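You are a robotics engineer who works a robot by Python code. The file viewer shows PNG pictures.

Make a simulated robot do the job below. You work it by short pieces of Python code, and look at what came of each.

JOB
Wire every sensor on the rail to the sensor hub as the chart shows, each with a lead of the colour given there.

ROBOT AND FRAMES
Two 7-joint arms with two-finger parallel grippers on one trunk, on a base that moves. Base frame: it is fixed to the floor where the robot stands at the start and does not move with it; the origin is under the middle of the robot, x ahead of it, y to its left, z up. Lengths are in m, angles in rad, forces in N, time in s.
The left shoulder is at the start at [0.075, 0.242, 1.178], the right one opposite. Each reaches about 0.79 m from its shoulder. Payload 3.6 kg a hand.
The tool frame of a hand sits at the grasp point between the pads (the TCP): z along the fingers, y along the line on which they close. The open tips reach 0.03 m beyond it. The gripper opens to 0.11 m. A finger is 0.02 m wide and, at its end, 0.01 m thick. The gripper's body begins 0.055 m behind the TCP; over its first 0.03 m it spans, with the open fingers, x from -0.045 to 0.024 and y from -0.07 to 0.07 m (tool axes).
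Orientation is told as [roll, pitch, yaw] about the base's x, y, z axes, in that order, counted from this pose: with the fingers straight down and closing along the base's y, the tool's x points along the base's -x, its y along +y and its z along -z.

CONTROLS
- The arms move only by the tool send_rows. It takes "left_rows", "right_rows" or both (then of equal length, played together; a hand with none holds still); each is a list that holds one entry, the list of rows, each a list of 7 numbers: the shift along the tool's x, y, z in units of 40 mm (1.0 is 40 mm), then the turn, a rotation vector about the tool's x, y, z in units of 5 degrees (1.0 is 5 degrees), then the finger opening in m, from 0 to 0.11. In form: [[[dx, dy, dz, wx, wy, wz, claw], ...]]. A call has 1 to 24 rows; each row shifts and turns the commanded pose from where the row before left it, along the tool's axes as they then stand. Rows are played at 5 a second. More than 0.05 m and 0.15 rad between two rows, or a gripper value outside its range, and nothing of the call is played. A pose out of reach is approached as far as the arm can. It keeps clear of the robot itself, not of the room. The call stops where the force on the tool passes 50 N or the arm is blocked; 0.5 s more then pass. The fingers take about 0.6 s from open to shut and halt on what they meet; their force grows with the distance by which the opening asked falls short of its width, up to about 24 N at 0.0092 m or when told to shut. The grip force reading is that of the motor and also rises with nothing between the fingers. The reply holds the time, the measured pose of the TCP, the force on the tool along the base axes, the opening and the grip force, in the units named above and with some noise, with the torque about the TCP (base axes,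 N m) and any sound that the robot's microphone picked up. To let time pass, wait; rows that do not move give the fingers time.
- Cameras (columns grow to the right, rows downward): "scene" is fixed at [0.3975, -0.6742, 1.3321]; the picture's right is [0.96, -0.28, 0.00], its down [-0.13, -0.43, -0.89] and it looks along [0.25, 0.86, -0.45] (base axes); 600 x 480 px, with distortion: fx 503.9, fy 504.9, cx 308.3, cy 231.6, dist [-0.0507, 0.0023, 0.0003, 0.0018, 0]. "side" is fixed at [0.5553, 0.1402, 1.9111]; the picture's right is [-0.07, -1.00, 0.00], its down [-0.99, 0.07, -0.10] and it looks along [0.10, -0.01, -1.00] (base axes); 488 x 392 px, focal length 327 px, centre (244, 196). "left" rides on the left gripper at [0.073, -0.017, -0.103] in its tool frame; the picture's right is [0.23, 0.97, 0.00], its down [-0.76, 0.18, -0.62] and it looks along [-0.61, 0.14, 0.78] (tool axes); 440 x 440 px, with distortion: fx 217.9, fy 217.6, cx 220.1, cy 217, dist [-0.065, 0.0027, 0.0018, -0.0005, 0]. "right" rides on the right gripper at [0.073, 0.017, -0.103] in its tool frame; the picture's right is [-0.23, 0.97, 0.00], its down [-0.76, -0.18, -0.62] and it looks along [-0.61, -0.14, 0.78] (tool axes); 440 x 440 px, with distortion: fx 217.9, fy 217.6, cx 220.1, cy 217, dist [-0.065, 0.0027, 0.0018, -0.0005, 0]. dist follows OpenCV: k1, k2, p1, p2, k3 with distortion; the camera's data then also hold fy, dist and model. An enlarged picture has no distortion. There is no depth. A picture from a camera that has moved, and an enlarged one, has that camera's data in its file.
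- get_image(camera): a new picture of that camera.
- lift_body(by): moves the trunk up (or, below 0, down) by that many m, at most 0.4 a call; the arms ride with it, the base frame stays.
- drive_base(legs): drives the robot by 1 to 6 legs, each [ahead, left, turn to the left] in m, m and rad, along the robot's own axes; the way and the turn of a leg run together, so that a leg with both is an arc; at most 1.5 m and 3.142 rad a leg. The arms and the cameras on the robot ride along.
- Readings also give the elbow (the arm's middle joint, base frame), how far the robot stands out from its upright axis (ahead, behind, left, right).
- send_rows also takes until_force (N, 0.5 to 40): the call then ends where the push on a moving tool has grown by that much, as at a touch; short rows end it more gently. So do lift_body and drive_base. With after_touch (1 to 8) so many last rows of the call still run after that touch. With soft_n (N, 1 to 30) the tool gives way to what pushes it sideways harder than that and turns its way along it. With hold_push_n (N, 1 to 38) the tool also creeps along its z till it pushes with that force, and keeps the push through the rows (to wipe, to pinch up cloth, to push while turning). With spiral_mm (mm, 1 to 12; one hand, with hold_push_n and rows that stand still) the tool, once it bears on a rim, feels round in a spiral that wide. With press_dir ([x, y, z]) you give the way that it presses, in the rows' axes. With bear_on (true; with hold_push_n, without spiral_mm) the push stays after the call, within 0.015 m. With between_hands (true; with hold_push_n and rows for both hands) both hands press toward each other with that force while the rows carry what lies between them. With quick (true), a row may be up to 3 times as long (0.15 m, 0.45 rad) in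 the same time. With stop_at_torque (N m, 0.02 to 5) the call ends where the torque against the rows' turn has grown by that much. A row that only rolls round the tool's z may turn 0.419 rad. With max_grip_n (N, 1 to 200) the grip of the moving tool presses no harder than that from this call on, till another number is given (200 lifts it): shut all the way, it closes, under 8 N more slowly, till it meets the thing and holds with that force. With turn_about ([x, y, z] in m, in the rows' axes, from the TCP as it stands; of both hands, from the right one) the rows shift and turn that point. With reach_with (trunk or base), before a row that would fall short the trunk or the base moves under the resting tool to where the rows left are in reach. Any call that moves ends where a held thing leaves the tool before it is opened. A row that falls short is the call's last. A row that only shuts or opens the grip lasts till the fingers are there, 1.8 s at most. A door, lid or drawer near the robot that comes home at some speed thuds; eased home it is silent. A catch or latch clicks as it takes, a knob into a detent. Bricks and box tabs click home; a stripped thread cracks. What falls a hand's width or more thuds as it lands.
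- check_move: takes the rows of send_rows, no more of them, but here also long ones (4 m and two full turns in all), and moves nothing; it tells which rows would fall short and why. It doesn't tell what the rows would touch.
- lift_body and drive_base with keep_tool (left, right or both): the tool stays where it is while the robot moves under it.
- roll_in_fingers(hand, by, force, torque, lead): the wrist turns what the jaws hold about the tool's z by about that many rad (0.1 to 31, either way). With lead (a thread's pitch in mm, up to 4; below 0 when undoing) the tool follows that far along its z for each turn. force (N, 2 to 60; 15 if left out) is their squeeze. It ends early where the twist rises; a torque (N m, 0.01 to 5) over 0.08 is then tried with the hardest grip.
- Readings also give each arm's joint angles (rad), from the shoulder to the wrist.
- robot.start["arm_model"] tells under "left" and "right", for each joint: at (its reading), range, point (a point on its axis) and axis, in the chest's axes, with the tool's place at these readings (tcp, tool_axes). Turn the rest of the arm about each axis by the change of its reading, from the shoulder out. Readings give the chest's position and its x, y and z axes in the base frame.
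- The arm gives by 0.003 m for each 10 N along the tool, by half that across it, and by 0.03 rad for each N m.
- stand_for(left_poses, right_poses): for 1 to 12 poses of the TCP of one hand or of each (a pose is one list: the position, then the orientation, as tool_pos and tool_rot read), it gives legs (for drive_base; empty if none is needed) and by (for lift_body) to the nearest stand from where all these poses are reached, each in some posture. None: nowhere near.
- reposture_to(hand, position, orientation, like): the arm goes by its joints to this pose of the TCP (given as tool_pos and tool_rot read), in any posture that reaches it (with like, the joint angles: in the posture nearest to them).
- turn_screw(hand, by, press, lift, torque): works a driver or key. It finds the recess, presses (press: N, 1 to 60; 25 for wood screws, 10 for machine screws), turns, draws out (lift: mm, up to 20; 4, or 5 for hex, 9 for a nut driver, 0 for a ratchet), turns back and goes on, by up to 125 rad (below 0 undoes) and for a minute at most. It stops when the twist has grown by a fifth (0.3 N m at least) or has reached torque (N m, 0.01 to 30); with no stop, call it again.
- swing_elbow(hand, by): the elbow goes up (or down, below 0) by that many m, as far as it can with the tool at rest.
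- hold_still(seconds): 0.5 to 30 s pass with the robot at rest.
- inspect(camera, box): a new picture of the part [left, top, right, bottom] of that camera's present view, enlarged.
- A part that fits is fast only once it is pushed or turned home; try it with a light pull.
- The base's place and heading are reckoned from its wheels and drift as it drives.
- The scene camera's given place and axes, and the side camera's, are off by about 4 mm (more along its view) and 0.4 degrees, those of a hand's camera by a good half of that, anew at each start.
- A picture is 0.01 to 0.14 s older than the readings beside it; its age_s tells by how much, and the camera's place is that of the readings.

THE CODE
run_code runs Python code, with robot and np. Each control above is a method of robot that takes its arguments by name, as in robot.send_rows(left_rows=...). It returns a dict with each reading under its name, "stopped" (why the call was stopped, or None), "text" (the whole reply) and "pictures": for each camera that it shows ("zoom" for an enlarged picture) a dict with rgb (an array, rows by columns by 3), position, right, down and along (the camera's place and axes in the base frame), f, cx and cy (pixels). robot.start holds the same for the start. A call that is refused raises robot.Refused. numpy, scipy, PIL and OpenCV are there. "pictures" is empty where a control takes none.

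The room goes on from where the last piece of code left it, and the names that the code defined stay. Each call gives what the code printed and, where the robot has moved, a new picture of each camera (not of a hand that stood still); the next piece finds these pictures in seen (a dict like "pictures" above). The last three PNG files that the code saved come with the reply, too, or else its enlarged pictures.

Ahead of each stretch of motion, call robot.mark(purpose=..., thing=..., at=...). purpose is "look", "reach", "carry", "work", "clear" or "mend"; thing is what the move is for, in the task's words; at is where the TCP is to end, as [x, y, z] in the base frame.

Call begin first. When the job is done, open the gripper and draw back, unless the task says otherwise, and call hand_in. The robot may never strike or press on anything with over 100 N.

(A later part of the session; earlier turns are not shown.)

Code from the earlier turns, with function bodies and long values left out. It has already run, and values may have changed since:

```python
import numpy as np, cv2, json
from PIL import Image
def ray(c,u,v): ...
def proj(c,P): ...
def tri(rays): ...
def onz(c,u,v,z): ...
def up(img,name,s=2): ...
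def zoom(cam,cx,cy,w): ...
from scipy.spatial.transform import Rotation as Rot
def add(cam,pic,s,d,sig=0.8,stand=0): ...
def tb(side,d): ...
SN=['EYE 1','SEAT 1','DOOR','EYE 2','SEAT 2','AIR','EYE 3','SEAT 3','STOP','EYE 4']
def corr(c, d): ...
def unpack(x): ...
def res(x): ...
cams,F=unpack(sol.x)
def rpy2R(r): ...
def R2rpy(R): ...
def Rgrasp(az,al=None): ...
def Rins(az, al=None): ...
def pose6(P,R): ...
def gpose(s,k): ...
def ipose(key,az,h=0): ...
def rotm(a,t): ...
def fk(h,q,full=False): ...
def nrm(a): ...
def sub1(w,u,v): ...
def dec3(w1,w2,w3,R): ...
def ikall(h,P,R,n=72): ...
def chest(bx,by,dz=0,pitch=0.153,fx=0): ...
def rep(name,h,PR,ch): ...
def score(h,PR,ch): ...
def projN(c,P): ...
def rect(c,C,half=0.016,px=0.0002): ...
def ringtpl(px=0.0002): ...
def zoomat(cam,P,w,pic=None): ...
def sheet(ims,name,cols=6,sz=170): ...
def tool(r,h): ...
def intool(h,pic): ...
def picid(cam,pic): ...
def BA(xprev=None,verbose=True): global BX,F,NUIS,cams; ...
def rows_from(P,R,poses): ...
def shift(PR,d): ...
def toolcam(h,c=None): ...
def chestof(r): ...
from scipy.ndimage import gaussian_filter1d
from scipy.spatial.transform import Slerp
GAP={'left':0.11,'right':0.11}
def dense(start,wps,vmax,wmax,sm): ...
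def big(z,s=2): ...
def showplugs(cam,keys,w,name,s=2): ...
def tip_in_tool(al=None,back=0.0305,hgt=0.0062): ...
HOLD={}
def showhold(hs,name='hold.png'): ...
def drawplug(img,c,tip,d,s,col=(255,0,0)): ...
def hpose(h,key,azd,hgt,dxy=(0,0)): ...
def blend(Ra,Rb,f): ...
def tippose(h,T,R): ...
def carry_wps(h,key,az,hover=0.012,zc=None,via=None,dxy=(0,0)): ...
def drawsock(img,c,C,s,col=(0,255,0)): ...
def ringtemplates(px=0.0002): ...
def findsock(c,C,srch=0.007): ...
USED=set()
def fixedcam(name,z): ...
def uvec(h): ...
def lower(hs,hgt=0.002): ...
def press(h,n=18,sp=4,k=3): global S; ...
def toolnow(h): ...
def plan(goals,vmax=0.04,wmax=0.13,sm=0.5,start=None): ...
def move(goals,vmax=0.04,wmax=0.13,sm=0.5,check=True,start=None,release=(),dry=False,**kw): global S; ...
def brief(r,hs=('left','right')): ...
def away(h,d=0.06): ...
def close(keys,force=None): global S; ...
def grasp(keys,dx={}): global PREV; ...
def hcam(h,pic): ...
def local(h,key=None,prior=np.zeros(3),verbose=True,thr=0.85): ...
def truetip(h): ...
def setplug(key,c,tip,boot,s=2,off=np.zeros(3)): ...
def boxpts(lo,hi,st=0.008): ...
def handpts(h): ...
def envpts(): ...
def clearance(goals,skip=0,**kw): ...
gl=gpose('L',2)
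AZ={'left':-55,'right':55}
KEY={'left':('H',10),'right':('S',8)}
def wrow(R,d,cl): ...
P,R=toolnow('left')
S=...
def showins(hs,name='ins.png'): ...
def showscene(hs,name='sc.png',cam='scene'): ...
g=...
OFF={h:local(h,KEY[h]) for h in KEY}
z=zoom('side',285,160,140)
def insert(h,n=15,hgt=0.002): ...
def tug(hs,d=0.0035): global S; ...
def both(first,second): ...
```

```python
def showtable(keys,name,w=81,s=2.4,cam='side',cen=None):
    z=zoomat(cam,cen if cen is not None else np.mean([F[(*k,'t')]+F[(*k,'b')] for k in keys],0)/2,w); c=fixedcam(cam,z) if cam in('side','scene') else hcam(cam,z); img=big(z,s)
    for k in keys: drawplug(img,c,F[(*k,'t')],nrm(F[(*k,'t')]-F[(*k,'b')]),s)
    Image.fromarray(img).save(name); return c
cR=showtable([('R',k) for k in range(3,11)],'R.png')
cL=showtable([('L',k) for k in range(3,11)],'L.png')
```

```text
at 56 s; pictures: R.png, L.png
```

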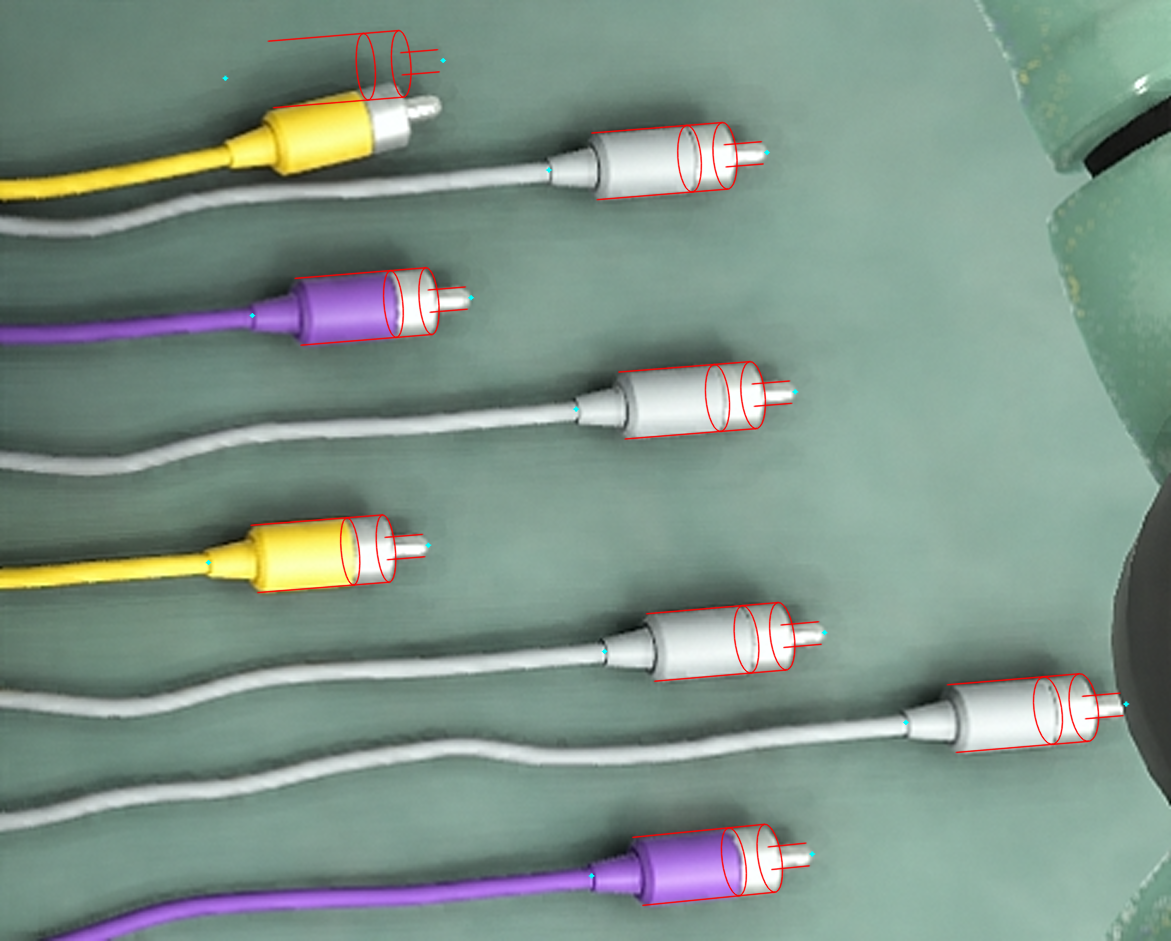

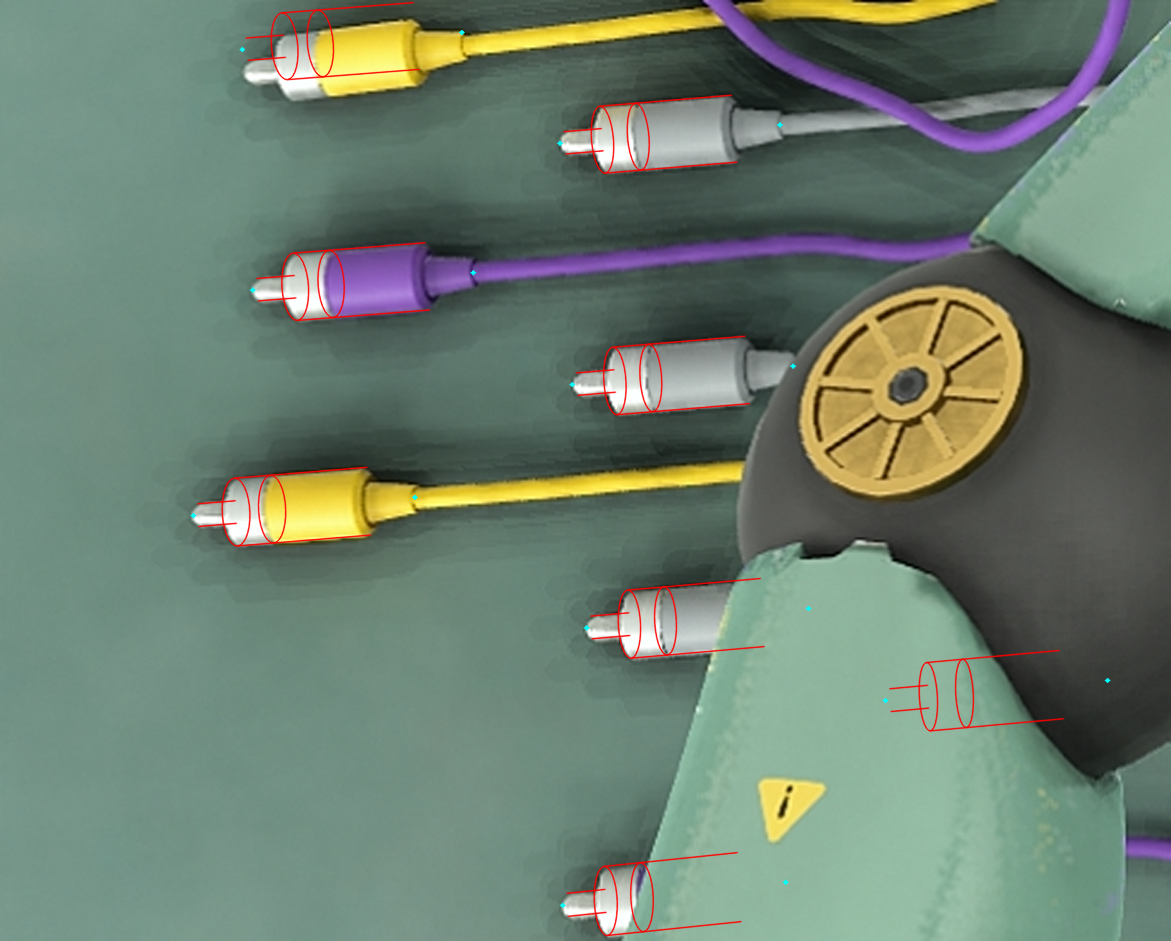

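```python
setplug(('R',3),cR,(442,104),(228,156),2.4); setplug(('L',3),cL,(244,73),(463,44),2.4)
OPEN=0.023
def approach_wps(h,k,d=0.06,via=None,hover=0.022,zv=1.0,dx=0.0,frac=0.55):
    g=shift(gpose(*k),[dx,0,0]); a=away(h,d); back=-nrm(F[(*k,'t')]-F[(*k,'b')])
    mid=np.array([*via,zv]) if via is not None else np.r_[(a[0][:2]+g[0][:2])/2,zv]
    return [(*a,0.022),(mid,blend(a[1],g[1],frac),OPEN),(*shift(g,0.012*back+[0,0,0.065]),OPEN),(*shift(g,0.002*back+[0,0,hover]),OPEN)]
g={'left':approach_wps('left',('L',3),via=(0.665,0.30),zv=1.0),'right':approach_wps('right',('R',3),0.07,via=(0.74,-0.13),zv=1.03)}
clearance(g)
robot.mark(purpose='clear',thing='purple lead in SEAT 3 and hub 10; on to the yellow lead',at=g['left'][-1][0].tolist())
move(g,release=('left','right'))
def showgrasp(keys,name='gr.png',dx={}):
    ims=[];cs={}
    for h,k in keys.items():
        z=zoomat(h,(F[(*k,'t')]+F[(*k,'b')])/2,110); c=hcam(h,z); img=big(z,1.5); cs[h]=c
        drawplug(img,c,F[(*k,'t')],nrm(F[(*k,'t')]-F[(*k,'b')]),1.5)
        P,R=shift(gpose(*k),[dx.get(h,0),0,0])
        for s in(-1,1):
            a,b=[tuple((projN(c,P+R@np.array([-0.0096,s*y,0.0295]))*1.5).astype(int)) for y in(OPEN/2,OPEN/2+0.0105)]; cv2.line(img,a,b,(0,0,255),3)
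        ims.append(img)
    Image.fromarray(np.hstack(ims)).save(name); return cs
cs=showgrasp({'left':('L',3),'right':('R',3)})
```

```text
('R', 3) len 0.0497 moved [-9.9  1.5  0. ] dir -80.2
('L', 3) len 0.0492 moved [-5.3 -0.2  0. ] dir 93.7
hands [67, 102, 133, 159, 186, 213, 242, 271, 293, 283, 263, 245, 231, 221, 216, 220, 230, 235]
left env [21, 44, 54, 59, 66, 74, 86, 96, 107, 113, 108, 102, 102, 114, 109, 104, 92, 85]
left plugs [5, 33, 68, 105, 144, 154, 146, 130, 125, 122, 117, 119, 109, 106, 111, 109, 99, 96]
left table [51, 74, 83, 87, 92, 97, 102, 108, 114, 113, 105, 96, 88, 80, 72, 58, 35, 23]
right env [24, 49, 61, 69, 80, 92, 106, 119, 130, 134, 127, 118, 111, 107, 104, 85, 63, 52]
right plugs [3, 36, 56, 69, 83, 97, 107, 120, 132, 138, 137, 136, 126, 109, 97, 89, 85, 83]
right table [89, 115, 125, 127, 130, 133, 136, 140, 144, 142, 129, 115, 102, 89, 77, 60, 36, 23]
rows 19 t=61.8 stopped=None
  left: pos=[0.6643, 0.5188, 0.8984] F=[-0.8, 0.0, 0.6] T=[0.01, 0.0, 0.0] gap=0.0225 grip=0.0 q=[ 1.5   0.68 -2.04  1.66  1.83 -2.24  0.43] el=[0.53 0.58 1.18]
  right: pos=[0.6625, -0.1218, 0.9014] F=[-0.7, 0.4, -0.1] T=[0.0, 0.02, 0.01] gap=0.0227 grip=0.1 q=[ 1.62  0.47 -2.22  1.76  1.83 -2.14  0.45] el=[ 0.57 -0.2   1.2 ]
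  err left [-1.3 -0.5 -1.6] [-7. -7. -1.] cam [-0.4  0.5 -1.8]
  err right [-0.4  0.4  1.4] [ 3. -4. -3.] cam [-0.4  1.1  1.6]
at 62 s; pictures: scene, right, left, side, gr.png
```

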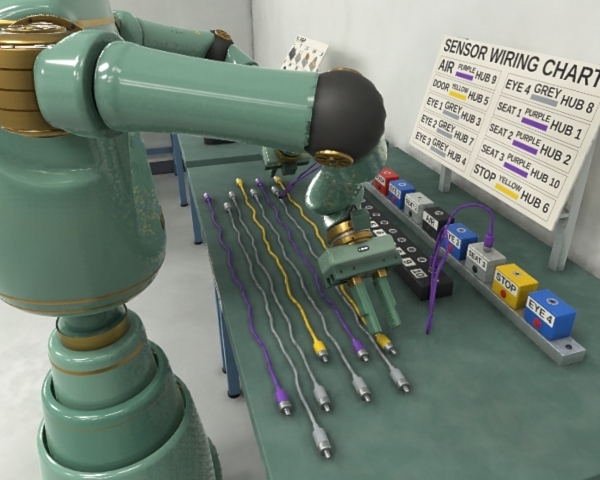

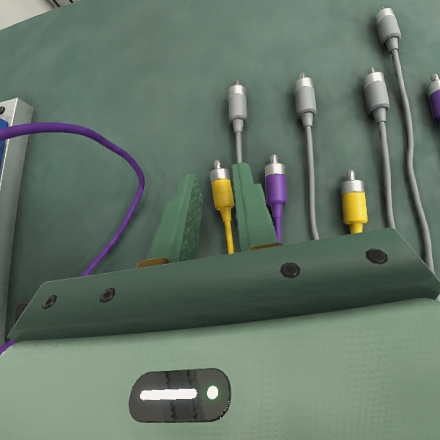

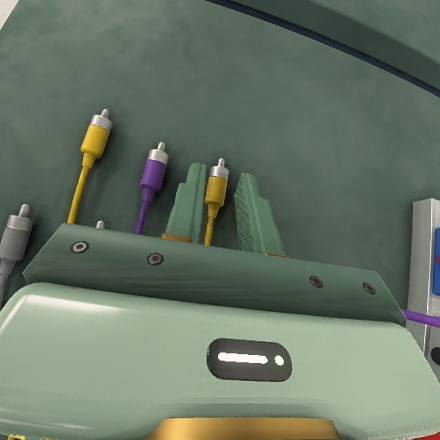

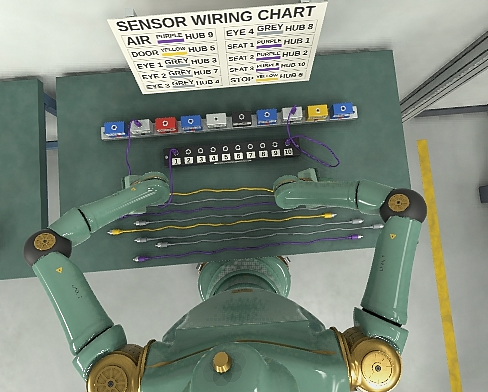

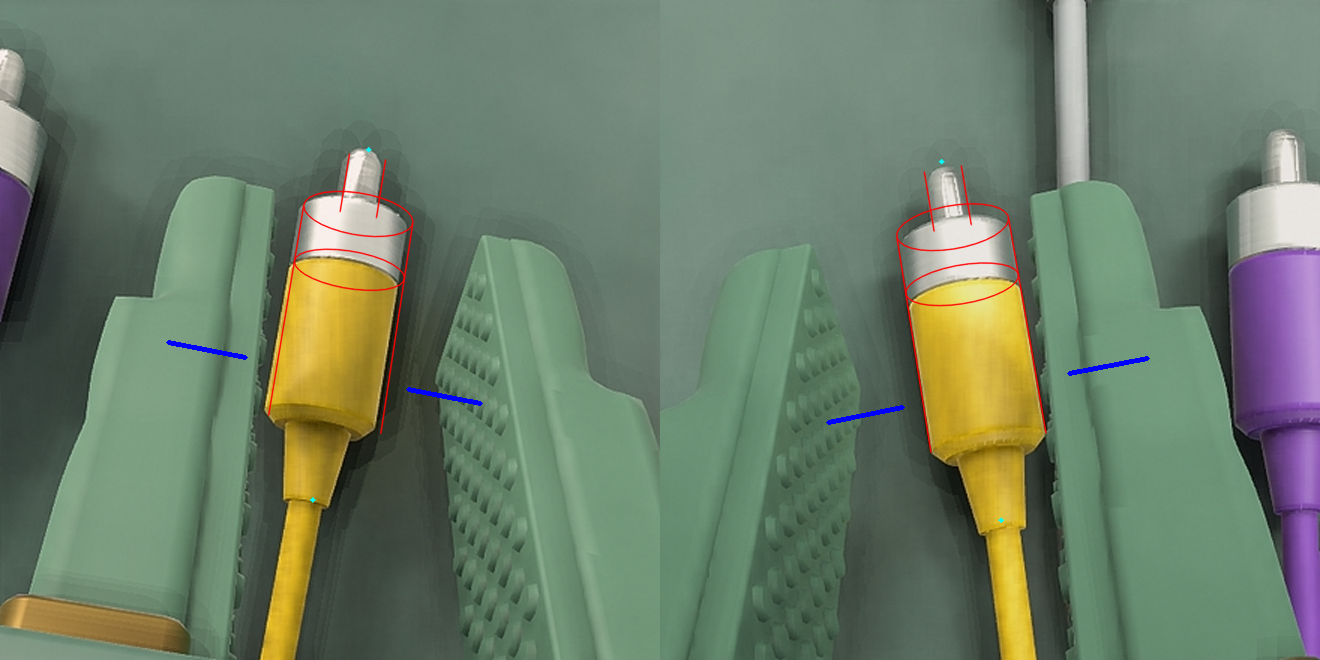

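```python
setplug(('L',3),cs['left'],(362,151),(307,502),1.5); setplug(('R',3),cs['right'],(942-660,168),(1003-660,528),1.5)
gl=gpose('L',3); gr=gpose('R',3); side=gr[1][:,1]*np.sign(gr[1][0,1]); print(side)
robot.mark(purpose='reach',thing='both plugs of the yellow lead for DOOR',at=(gr[0]+0.0125*side).tolist())
move({'left':[(*gl,OPEN)],'right':[(*shift(gr,[0,0,0.0052]),0.022),(*shift(gr,0.0135*side+[0,0,0.0052]),0.018),(*shift(gr,0.0135*side),0.018)]},vmax=0.006,sm=0.15,check=False)
for e in'tb': F[('R',3,e)]=F[('R',3,e)]+0.0135*side
PREV=S
if not S['stopped'] and max(S[h+'_wrist_force'][2] for h in KEY)<6: close({'left':('L',3),'right':('R',3)})
showhold(['left','right'])
```

```text
('L', 3) len 0.0492 moved [-0.9 -0.5 -0. ] dir 93.9
('R', 3) len 0.0493 moved [-0.1  1.  -0. ] dir -80.0
[0.9848 0.1736 0.    ]
rows 8 t=64.4 stopped=None
  left: pos=[0.6654, 0.521, 0.8775] F=[-2.0, 0.5, 4.1] T=[0.11, 0.12, 0.02] gap=0.0232 grip=1.3 q=[ 1.45  0.65 -2.03  1.59  1.78 -2.2   0.4 ] el=[0.53 0.57 1.17]
  right: pos=[0.6762, -0.1211, 0.8815] F=[-2.9, -0.8, 10.9] T=[-0.22, 0.22, -0.04] gap=0.0193 grip=1.7 q=[ 1.55  0.43 -2.2   1.64  1.78 -2.1   0.37] el=[ 0.57 -0.19  1.19]
  err left [ 0.6  0.2 -0.5] [-1. -1.  8.] cam [ 0.8 -0.8 -0.1]
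  err right [-0.2 -0.2  3.5] [-7.  6. -1.] cam [-1.3 -0.5  3.9]
at 64 s; pictures: scene, right, left, side, hold.png
```

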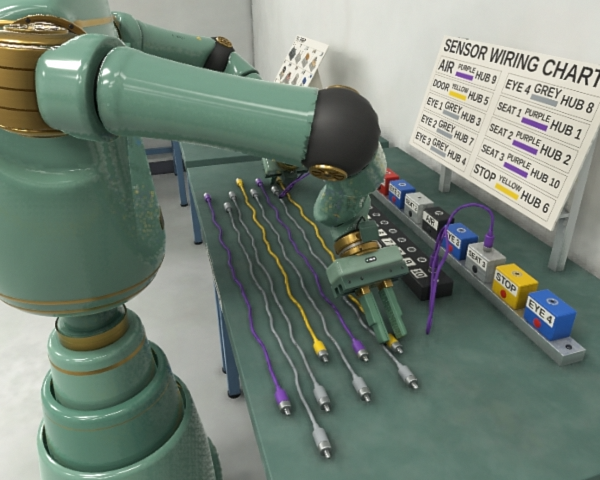

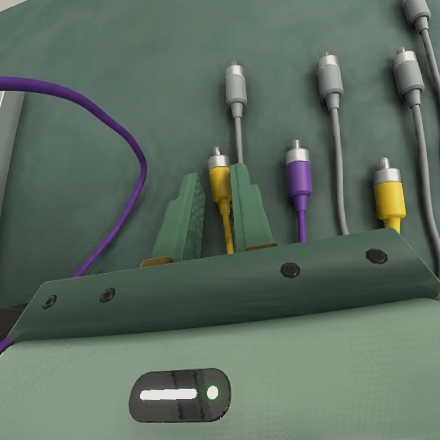

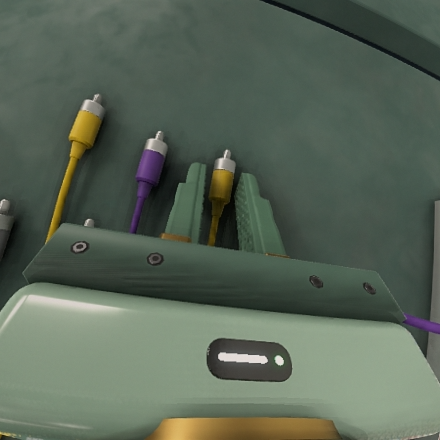

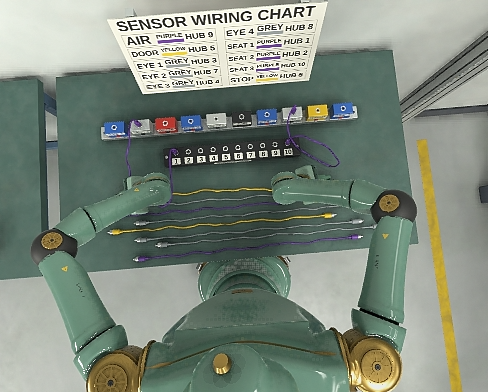

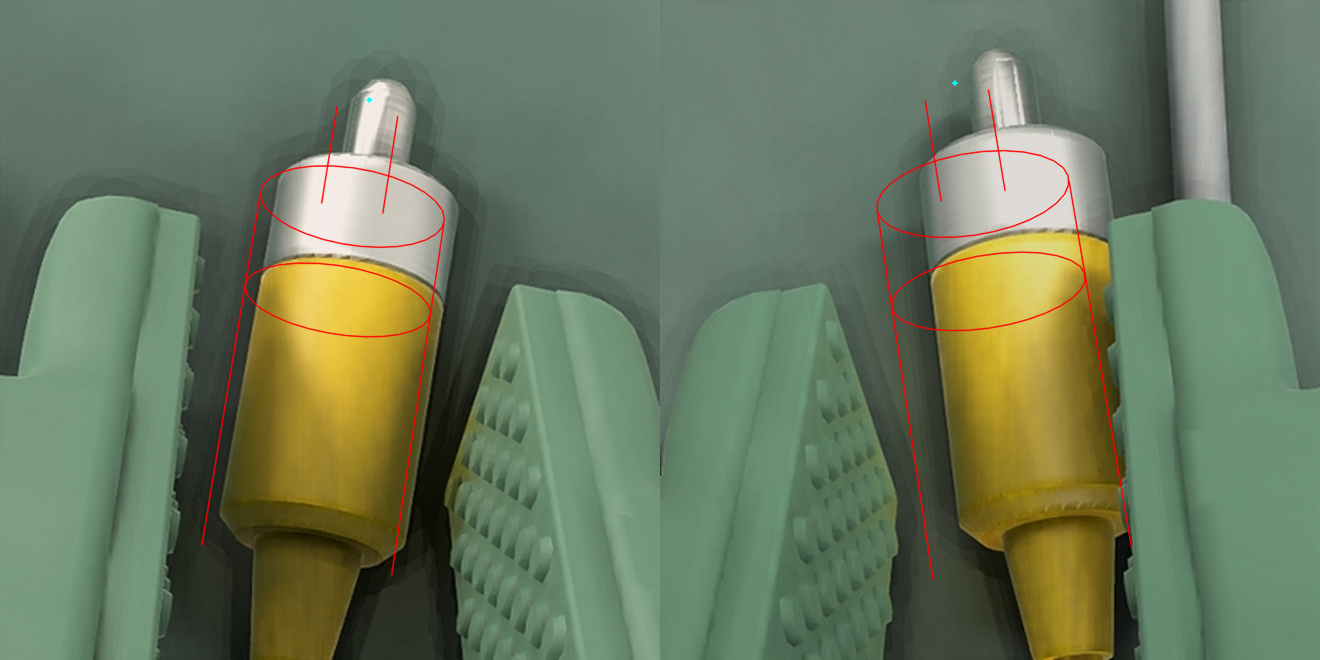

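```python
P,R=toolnow('right')
robot.mark(purpose='mend',thing='grey cable out from under the right finger',at=(P+[0,0,0.004]).tolist())
S=robot.send_rows(right_rows=[[wrow(R,[0,0,0.002],0.03),wrow(R,[0,0,0],0.043),wrow(R,[0,0,0.0],0.043),wrow(R,[0,0,0.007],0.043),wrow(R,[0,0,0],0.043)]]); brief(S); GAP['right']=0.043
cs=showgrasp({'right':('R',3)})
```

```text
t=65.7 stopped=None
  left: pos=[0.6642, 0.5203, 0.8763] F=[-2.6, 1.1, 4.5] T=[0.09, 0.07, 0.07] gap=0.023 grip=0.9 q=[ 1.45  0.65 -2.03  1.59  1.79 -2.2   0.4 ] el=[0.53 0.57 1.17]
  right: pos=[0.6758, -0.1224, 0.8867] F=[-0.2, 0.2, -1.0] T=[0.01, -0.04, 0.01] gap=0.0436 grip=0.2 q=[ 1.57  0.44 -2.2   1.66  1.79 -2.11  0.38] el=[ 0.57 -0.19  1.2 ]
at 66 s; pictures: scene, right, side, gr.png
```

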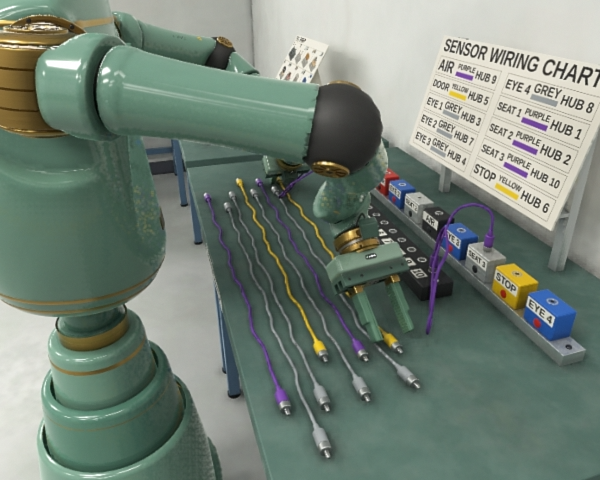

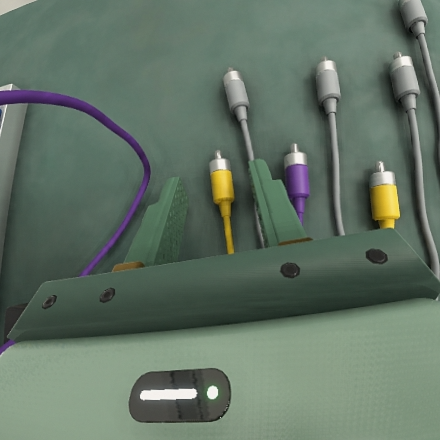

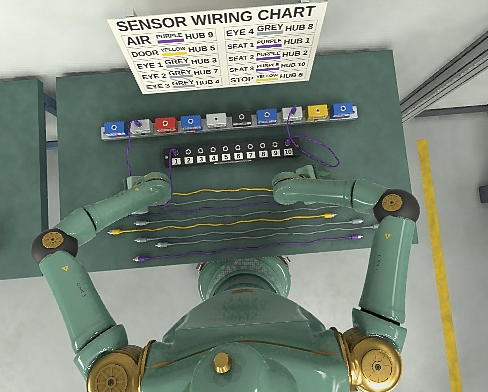

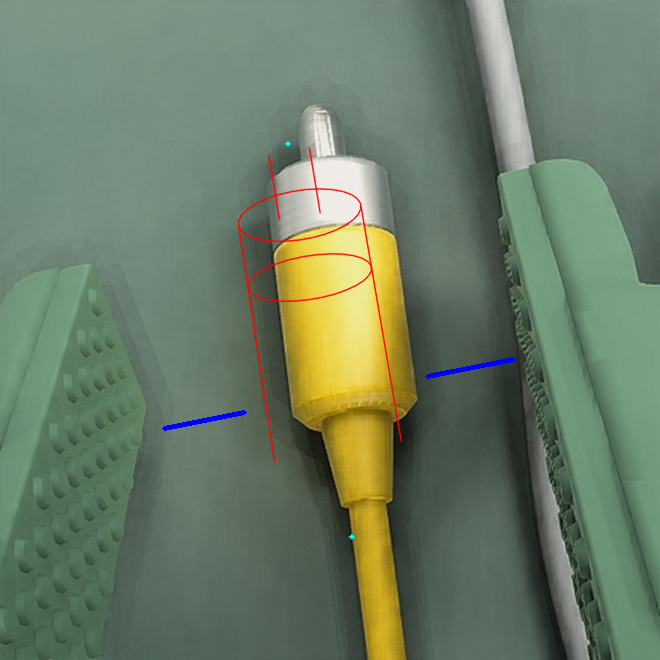

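```python
setplug(('R',3),cs['right'],(317,105),(367,502),1.5)
gr=gpose('R',3); side=gr[1][:,1]*np.sign(gr[1][0,1])
robot.mark(purpose='reach',thing='both plugs of the yellow lead for DOOR',at=gr[0].tolist())
move({'right':[(*shift(gr,0.002*side+[0,0,0.0075]),0.018),(*shift(gr,0.003*side+[0,0,0.0003]),0.018)]},vmax=0.004,sm=0.15,check=False)
PREV=S
if not S['stopped'] and max(S[h+'_wrist_force'][2] for h in KEY)<6.5: close({'left':('L',3),'right':('R',3)})
showhold(['left','right'])
```

```text
('R', 3) len 0.0496 moved [-3.5 -4.6  0. ] dir -82.2
rows 5 t=67.0 stopped=None
  right: pos=[0.6789, -0.1241, 0.8773] F=[-0.6, 0.0, 1.5] T=[0.0, -0.01, -0.02] gap=0.0183 grip=0.1 q=[ 1.55  0.43 -2.19  1.61  1.79 -2.09  0.38] el=[ 0.57 -0.19  1.18]
  err right [ 1.4  0.7 -1. ] [-4. -4. -2.] cam [ 1.8  2.  -1.4]
t=67.6 stopped=None
  left: pos=[0.6639, 0.52, 0.8764] F=[-3.2, -0.8, 5.6] T=[0.1, 0.17, 0.06] gap=0.0127 grip=23.8 q=[ 1.45  0.65 -2.03  1.59  1.78 -2.2   0.4 ] el=[0.53 0.57 1.17]
  right: pos=[0.6788, -0.124, 0.8773] F=[-1.1, -0.9, 0.6] T=[0.03, 0.03, -0.02] gap=0.0128 grip=23.8 q=[ 1.55  0.43 -2.19  1.61  1.79 -2.09  0.38] el=[ 0.57 -0.19  1.18]
left tip in tool [0.0169 0.001  0.0474] dir [0.6667 0.0058 0.7453]
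right tip in tool [0.0161 0.0044 0.048 ] dir [ 0.666  -0.0015  0.746 ]
at 68 s; pictures: scene, right, left, side, hold.png
```

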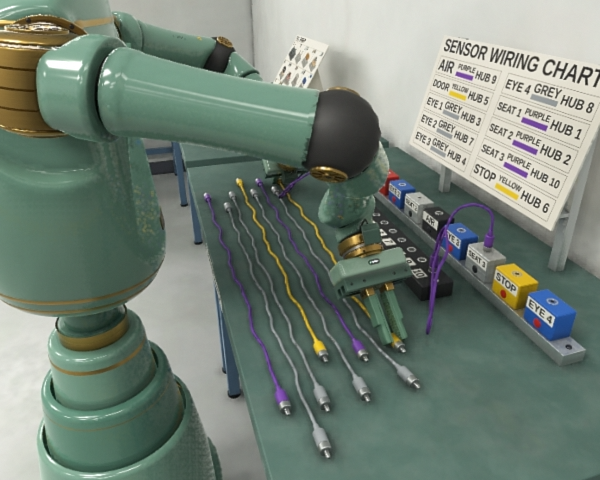

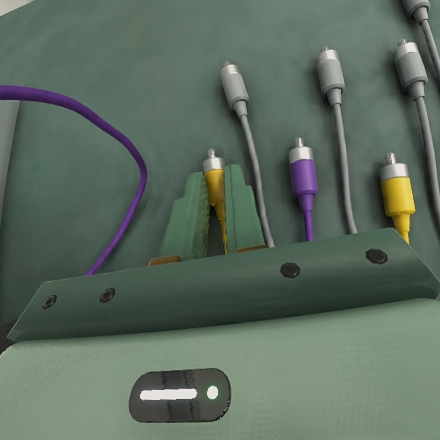

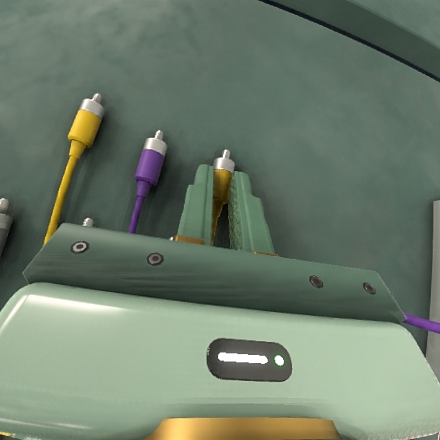

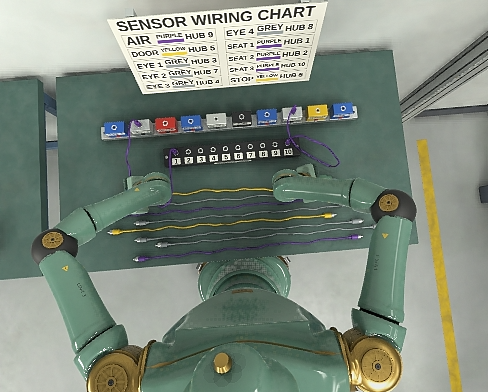

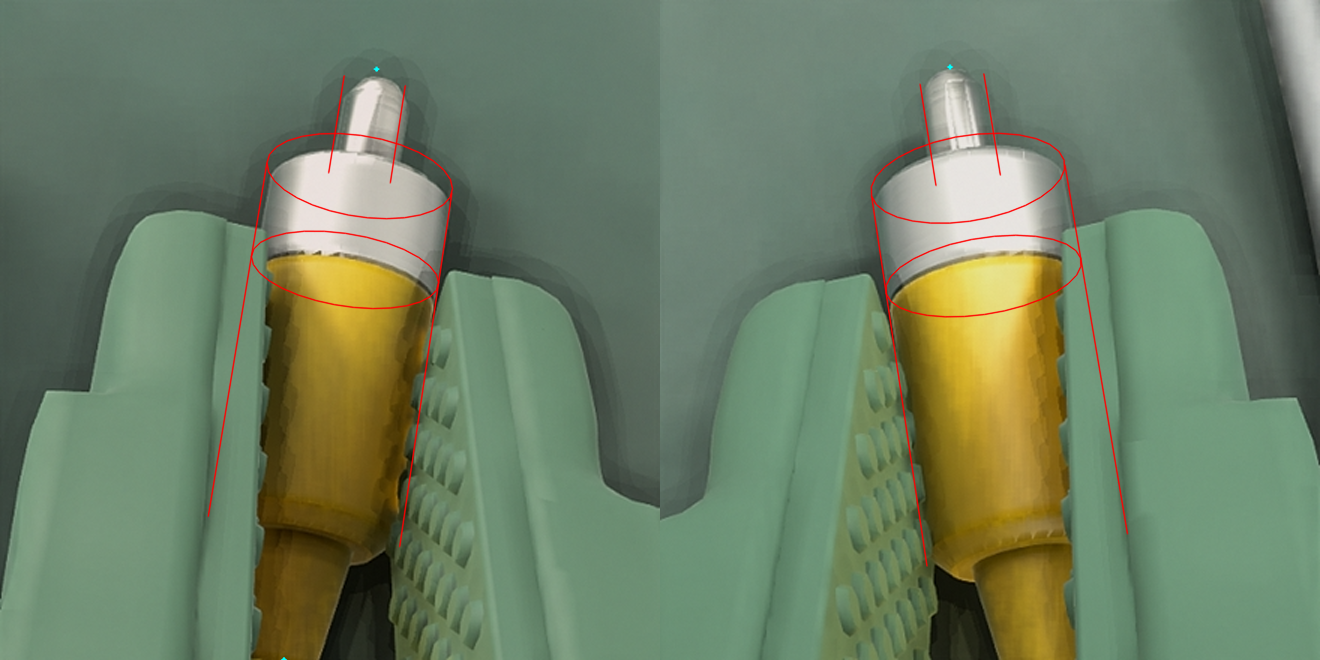

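```python
def fixhold(h,hgt=None):
    t,d=HOLD[h]; u=uvec(h); A=np.array([-0.0096,0,0.0295])
    if hgt is None: hgt=min((t-A)@u,0.0069)
    t=t+(hgt-(t-A)@u)*u
    z=zoom(h,221 if h=='left' else 216,178,74); c=corr(intool(h,z),cams[h]); g=z['rgb'].astype(np.float32).min(2)
    a=np.arange(0.0135,0.0225,0.0001); th=np.radians(np.linspace(-35,35,15)); y=np.array([0,1.,0])
    Pn=t-a[:,None,None]*d+0.0075*(np.cos(th)[None,:,None]*u+np.sin(th)[None,:,None]*y)
    uv=(projN(c,Pn)-0.5).astype(np.float32); pr=np.median(cv2.remap(g,uv[...,0],uv[...,1],cv2.INTER_LINEAR),1)
    gr_=np.gradient(gaussian_filter1d(pr,1.5)); i=np.argmin(gr_); t=t-(a[i]-0.0177)*d
    print(h,'hgt',round(hgt*1000,1),'axial shift',round((0.0177-a[i])*1000,1),'edge',gr_[i].round(1)); HOLD[h]=[t,d]
fixhold('left'); fixhold('right'); showhold(['left','right'])
def route(h,key,az,pts,hover=0.012):
    # pts: (pin place, share of the turn) on the way
    P,R=toolnow(h); Pe,Re=hpose(h,key,az,hover)
    return [(*tippose(h,T,blend(R,Re,f)),0.0) for T,f in pts]+[(Pe,Re,0.0)]
def tipnow(h): P,R=toolnow(h); return P+R@HOLD[h][0]
AZ={'left':-12,'right':30}; KEY={'left':('S',3),'right':('H',5)}
TL,TR=tipnow('left'),tipnow('right'); SL,SR=F[KEY['left']],F[KEY['right']]
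g={'left':route('left',KEY['left'],AZ['left'],[(TL+[-0.01,-0.003,0.035],0.02),(TL+[-0.10,-0.02,0.05],0.12),([0.60,0.47,0.99],0.45),([0.74,0.405,1.015],0.9),([0.85,0.385,1.005],1),(SL+[0,0,0.035],1)]),
   'right':route('right',KEY['right'],AZ['right'],[(TR+[0,0.003,0.035],0.02),(TR+[-0.02,0.02,0.06],0.2),([0.67,-0.06,0.935],0.5),([0.70,0.10,0.935],0.85),([0.77,0.175,0.93],1),(SR+[0,0,0.03],1)])}
clearance(g,vmax=0.038); move(g,vmax=0.038,dry=True)
def span(goals,**kw):
    rows=plan(goals,**kw); B={}
    for h in goals:
        P,R=toolnow(h); B[h]=[]
        for x in rows[h]:
            P=P+R@np.array(x[:3])*0.04; R=R@Rot.from_rotvec(np.array(x[3:6])*np.radians(5)).as_matrix(); B[h].append(P+R@(HOLD[h][0]-0.049*HOLD[h][1]))
    b0={h:tipnow(h)-0.049*toolnow(h)[1]@HOLD[h][1] for h in goals}
    print('span0',np.linalg.norm(b0['left']-b0['right']).round(3),[round(float(np.linalg.norm(a-b)),3) for a,b in zip(B['left'],B['right'])])
span(g,vmax=0.038)
```

```text
left hgt 6.9 axial shift -1.1 edge -23.0
right hgt 6.8 axial shift -1.0 edge -23.6
hands [236, 242, 254, 270, 279, 285, 292, 299, 309, 319, 301, 280, 259, 239, 221, 199, 176, 155, 133, 112, 101, 98]
left env [86, 113, 139, 164, 180, 195, 198, 197, 195, 187, 177, 168, 162, 158, 155, 151, 140, 117, 94, 65, 41, 29]
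left plugs [100, 128, 161, 189, 199, 207, 218, 223, 215, 202, 188, 174, 160, 148, 140, 128, 112, 96, 72, 54, 46, 43]
left table [17, 38, 46, 56, 72, 91, 110, 130, 146, 154, 157, 161, 166, 171, 176, 179, 177, 173, 158, 131, 107, 95]
right env [37, 63, 84, 100, 104, 100, 96, 95, 97, 99, 99, 98, 97, 96, 95, 91, 81, 71, 65, 53, 37, 29]
right plugs [65, 73, 85, 100, 112, 120, 127, 126, 121, 116, 112, 109, 110, 116, 125, 134, 140, 135, 127, 116, 108, 104]
right table [16, 37, 48, 58, 66, 72, 77, 83, 89, 94, 96, 97, 97, 98, 99, 100, 99, 98, 94, 83, 67, 59]
22 every row is in reach
span0 0.637 [0.634, 0.627, 0.619, 0.608, 0.588, 0.561, 0.533, 0.507, 0.482, 0.458, 0.431, 0.403, 0.377, 0.352, 0.328, 0.305, 0.283, 0.262, 0.238, 0.216, 0.206, 0.204]
at 68 s; pictures: scene, side, hold.png
```

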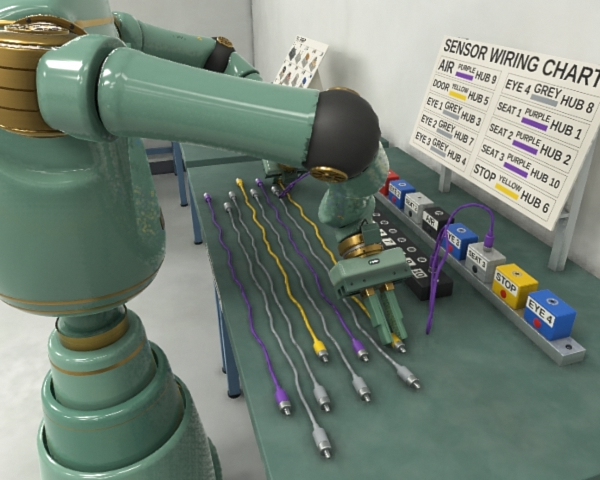

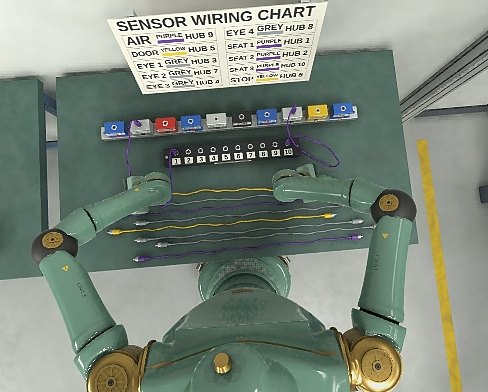

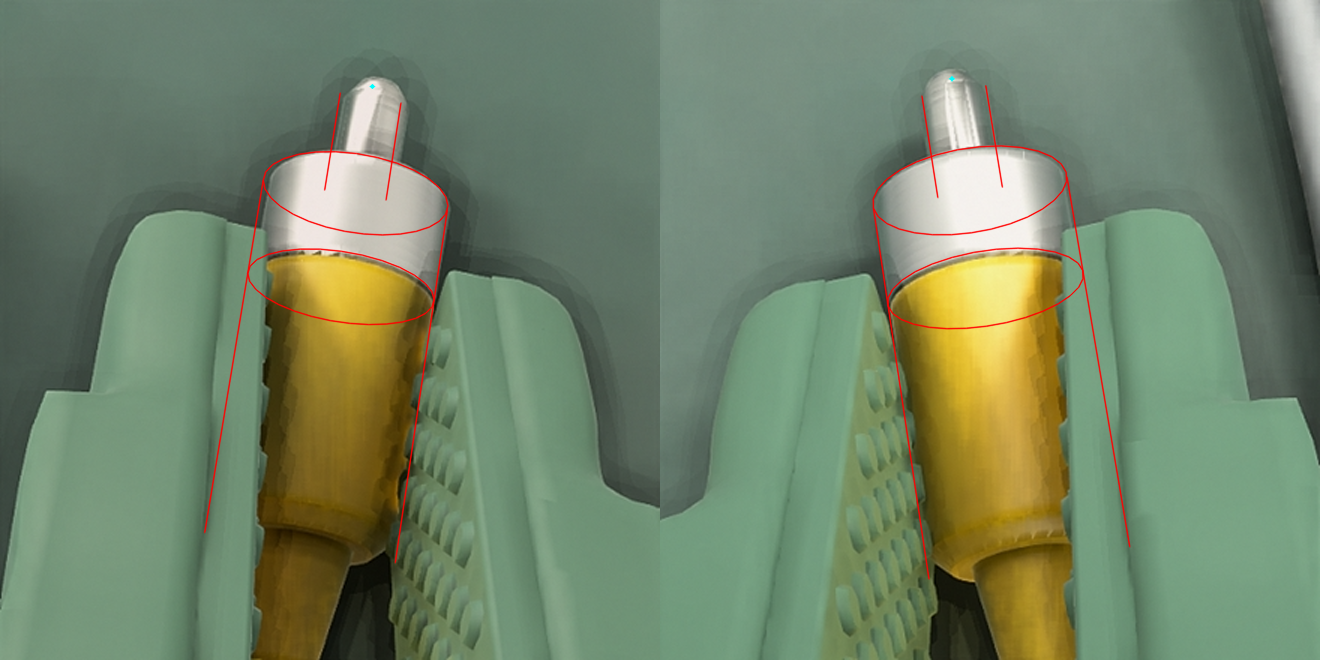

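```python
def dense(start,wps,vmax,wmax,sm):
    Ps=[start[0]]+[w[0] for w in wps]; Rs=[start[1]]+[w[1] for w in wps]; Cs=[start[2]]+[w[2] for w in wps]
    cost=[0]
    for i in range(len(wps)):
        cost.append(cost[-1]+max(np.linalg.norm(Ps[i+1]-Ps[i])/vmax,Rot.from_matrix(Rs[i].T@Rs[i+1]).magnitude()/wmax,wps[i][3] if len(wps[i])>3 else 0.05))
    s=np.linspace(0,cost[-1],400); s[-1]=cost[-1]
    P=np.stack([np.interp(s,cost,np.array(Ps)[:,k]) for k in range(3)],1); C=np.interp(s,cost,Cs)
    Q=Slerp(cost,Rot.from_matrix(np.array(Rs)))(s).as_quat()
    for i in range(1,400):
        if Q[i]@Q[i-1]<0: Q[i]=-Q[i]
    X=np.hstack([P,Q])
    if len(wps)>1 and sm>0:
        Xp=np.vstack([2*X[0]-X[:0:-1],X,2*X[-1]-X[-2::-1]]); X=gaussian_filter1d(Xp,min(sm/s[1],90),axis=0)[399:799]
    return s,X,C
def route(h,key,az,pts,hover=0.012):
    P,R=toolnow(h); Pe,Re=hpose(h,key,az,hover)
    return [(*tippose(h,p[0],blend(R,Re,p[1])),0.0,p[2] if len(p)>2 else 0.05) for p in pts]+[(Pe,Re,0.0,0.7)]
g={'left':route('left',KEY['left'],AZ['left'],[(TL+[-0.01,-0.003,0.035],0.02),(TL+[-0.10,-0.015,0.05],0.1),([0.59,0.48,0.99],0.42),([0.74,0.405,1.015],0.9),([0.85,0.385,1.005],1),(SL+[0,0,0.035],1)]),
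   'right':route('right',KEY['right'],AZ['right'],[(TR+[0,0.003,0.035],0.02),(TR+[-0.03,0.015,0.06],0.15,4),([0.65,-0.08,0.935],0.45),([0.70,0.10,0.935],0.85),([0.77,0.175,0.93],1),(SR+[0,0,0.03],1)])}
span(g,vmax=0.04)
robot.mark(purpose='carry',thing='yellow lead to DOOR and hub 5',at=g['right'][-1][0].tolist())
move(g,vmax=0.04)
OFF={h:local(h,KEY[h]) for h in KEY}
showins(['left','right']); showscene(['left','right'])
z=zoom('side',190,175,170); up(z['rgb'],'sd.png',2)
```

```text
span0 0.637 [0.634, 0.628, 0.624, 0.616, 0.6, 0.581, 0.556, 0.531, 0.508, 0.486, 0.459, 0.429, 0.4, 0.371, 0.344, 0.318, 0.293, 0.268, 0.24, 0.215, 0.206, 0.204]
rows 22 t=73.1 stopped=None
  left: pos=[0.8728, 0.3719, 0.9729] F=[0.0, -0.5, 0.3] T=[0.01, 0.0, 0.05] gap=0.0126 grip=23.4 q=[ 1.4   0.69 -1.56  1.46  1.11 -0.96  1.07] el=[0.53 0.58 1.17]
  right: pos=[0.7895, 0.1753, 0.9383] F=[0.1, 0.2, 0.5] T=[-0.02, 0.04, 0.01] gap=0.0127 grip=23.5 q=[ 1.35  0.31 -1.64  1.54  0.94 -1.06  1.28] el=[ 0.57 -0.15  1.14]
  err left [-0.2  0.4 -0.4] [-0. -0. -4.] cam [-0.3 -0.1 -0.4]
  err right [-1.  -0.5  0.8] [ 4. -0.  9.] cam [-2.3  0.5  2.9]
left [(('S', 3), 0.96), (('S', 4), 0.94)] 
   off [-0.4 -0.1 -0.2 -1.   0.   0.4] +- [0.4 0.1 0.2] res 0.2 true tip-socket [-0.6  0.1 11.4]
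right [(('H', 2), 0.89), (('H', 3), 0.91), (('H', 4), 0.97), (('H', 5), 0.98), (('H', 6), 0.98), (('S', 6), 0.86), (('H', 7), 0.97)] 
   off [-0.6 -0.2 -0.8 -0.1  1.7 -1.3] +- [0.1 0.1 0.1] res 0.4 true tip-socket [-1.9 -0.2 12.4]
at 73 s; pictures: scene, right, left, side, ins.png, sc.png, sd.png
```

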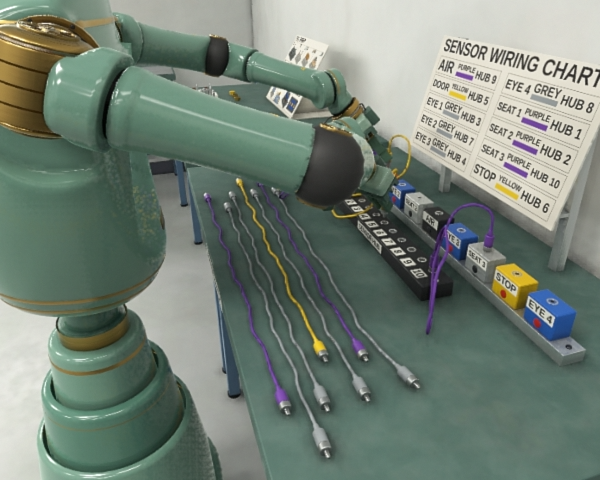

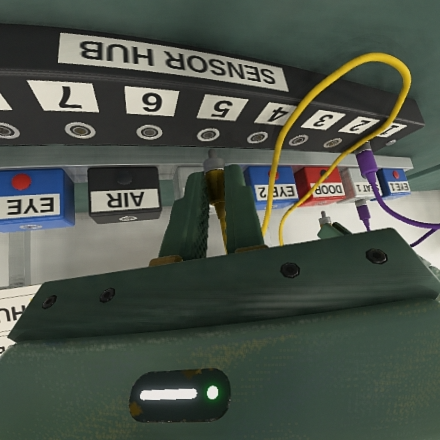

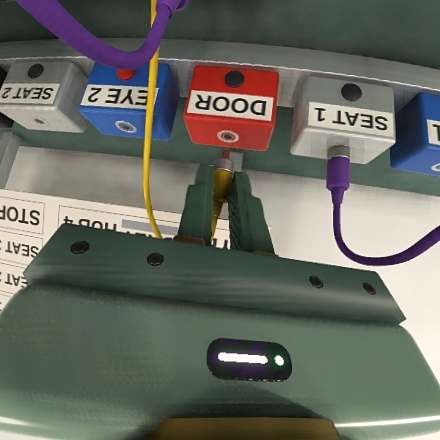

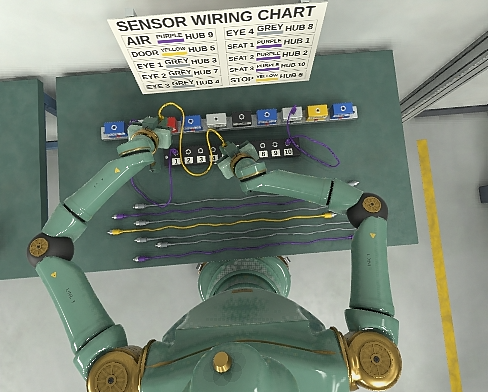

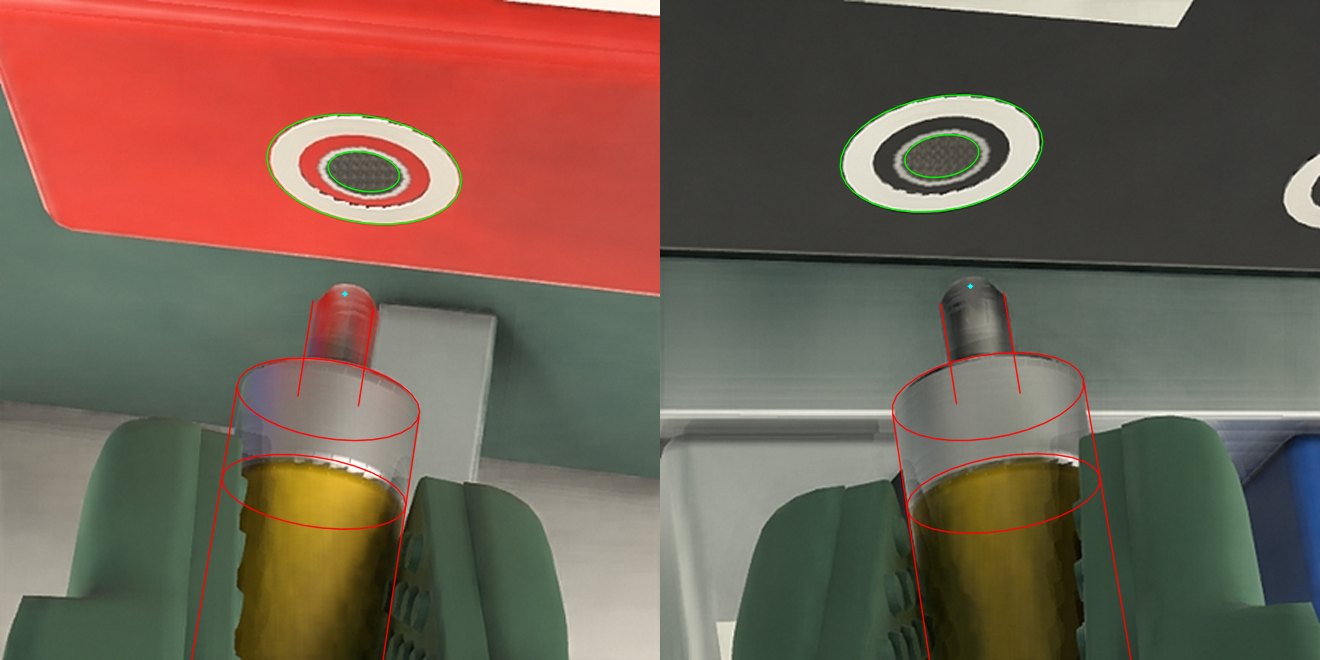

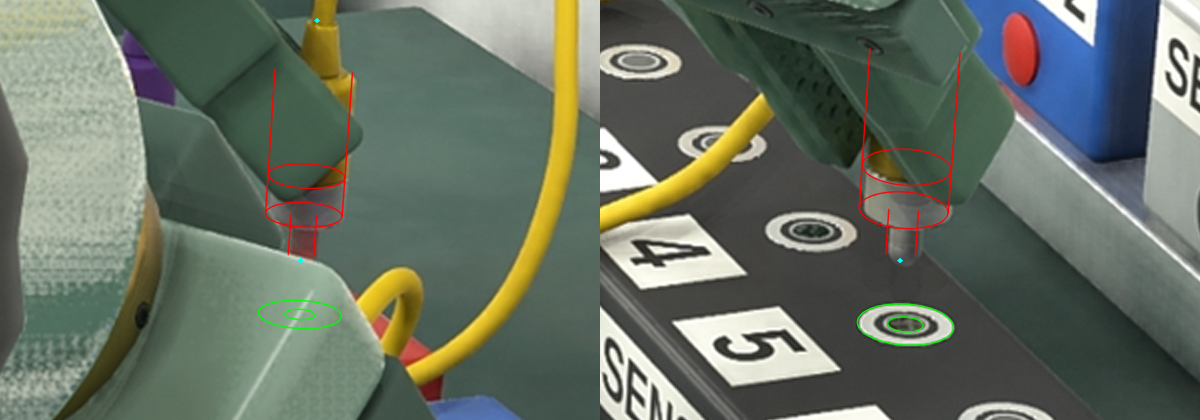

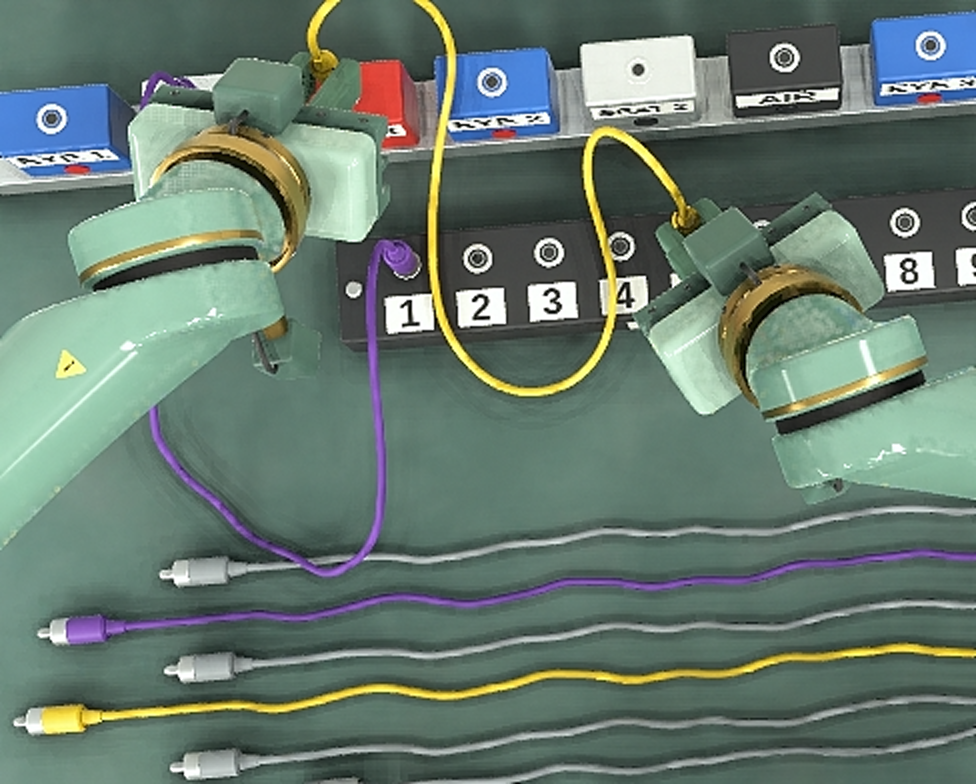

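```python
P,R=toolnow('right')
robot.mark(purpose='mend',thing='yellow loop off the free hub sockets',at=(P+[-0.15,0.0,-0.01]).tolist())
move({'right':[(P+[-0.06,0,0.004],R,0.0),(P+[-0.15,0.0,-0.012],R,0.0)]},vmax=0.028)
z=zoom('side',190,165,170); up(z['rgb'],'sd.png',2)
z=zoom('scene',340,190,170); up(z['rgb'],'sc.png',1.5)
```

```text
rows 7 t=74.9 stopped=None
  right: pos=[0.6409, 0.1769, 0.9262] F=[0.0, 0.2, 0.5] T=[0.03, -0.02, 0.0] gap=0.0127 grip=23.8 q=[ 1.2   0.39 -1.69  2.05  0.78 -1.51  1.75] el=[ 0.54 -0.18  1.1 ]
  err right [ 1.7  1.4 -0.5] [ -1.  -1. -11.] cam [0.8 1.9 0.3]
at 75 s; pictures: scene, right, side, sd.png, sc.png
```

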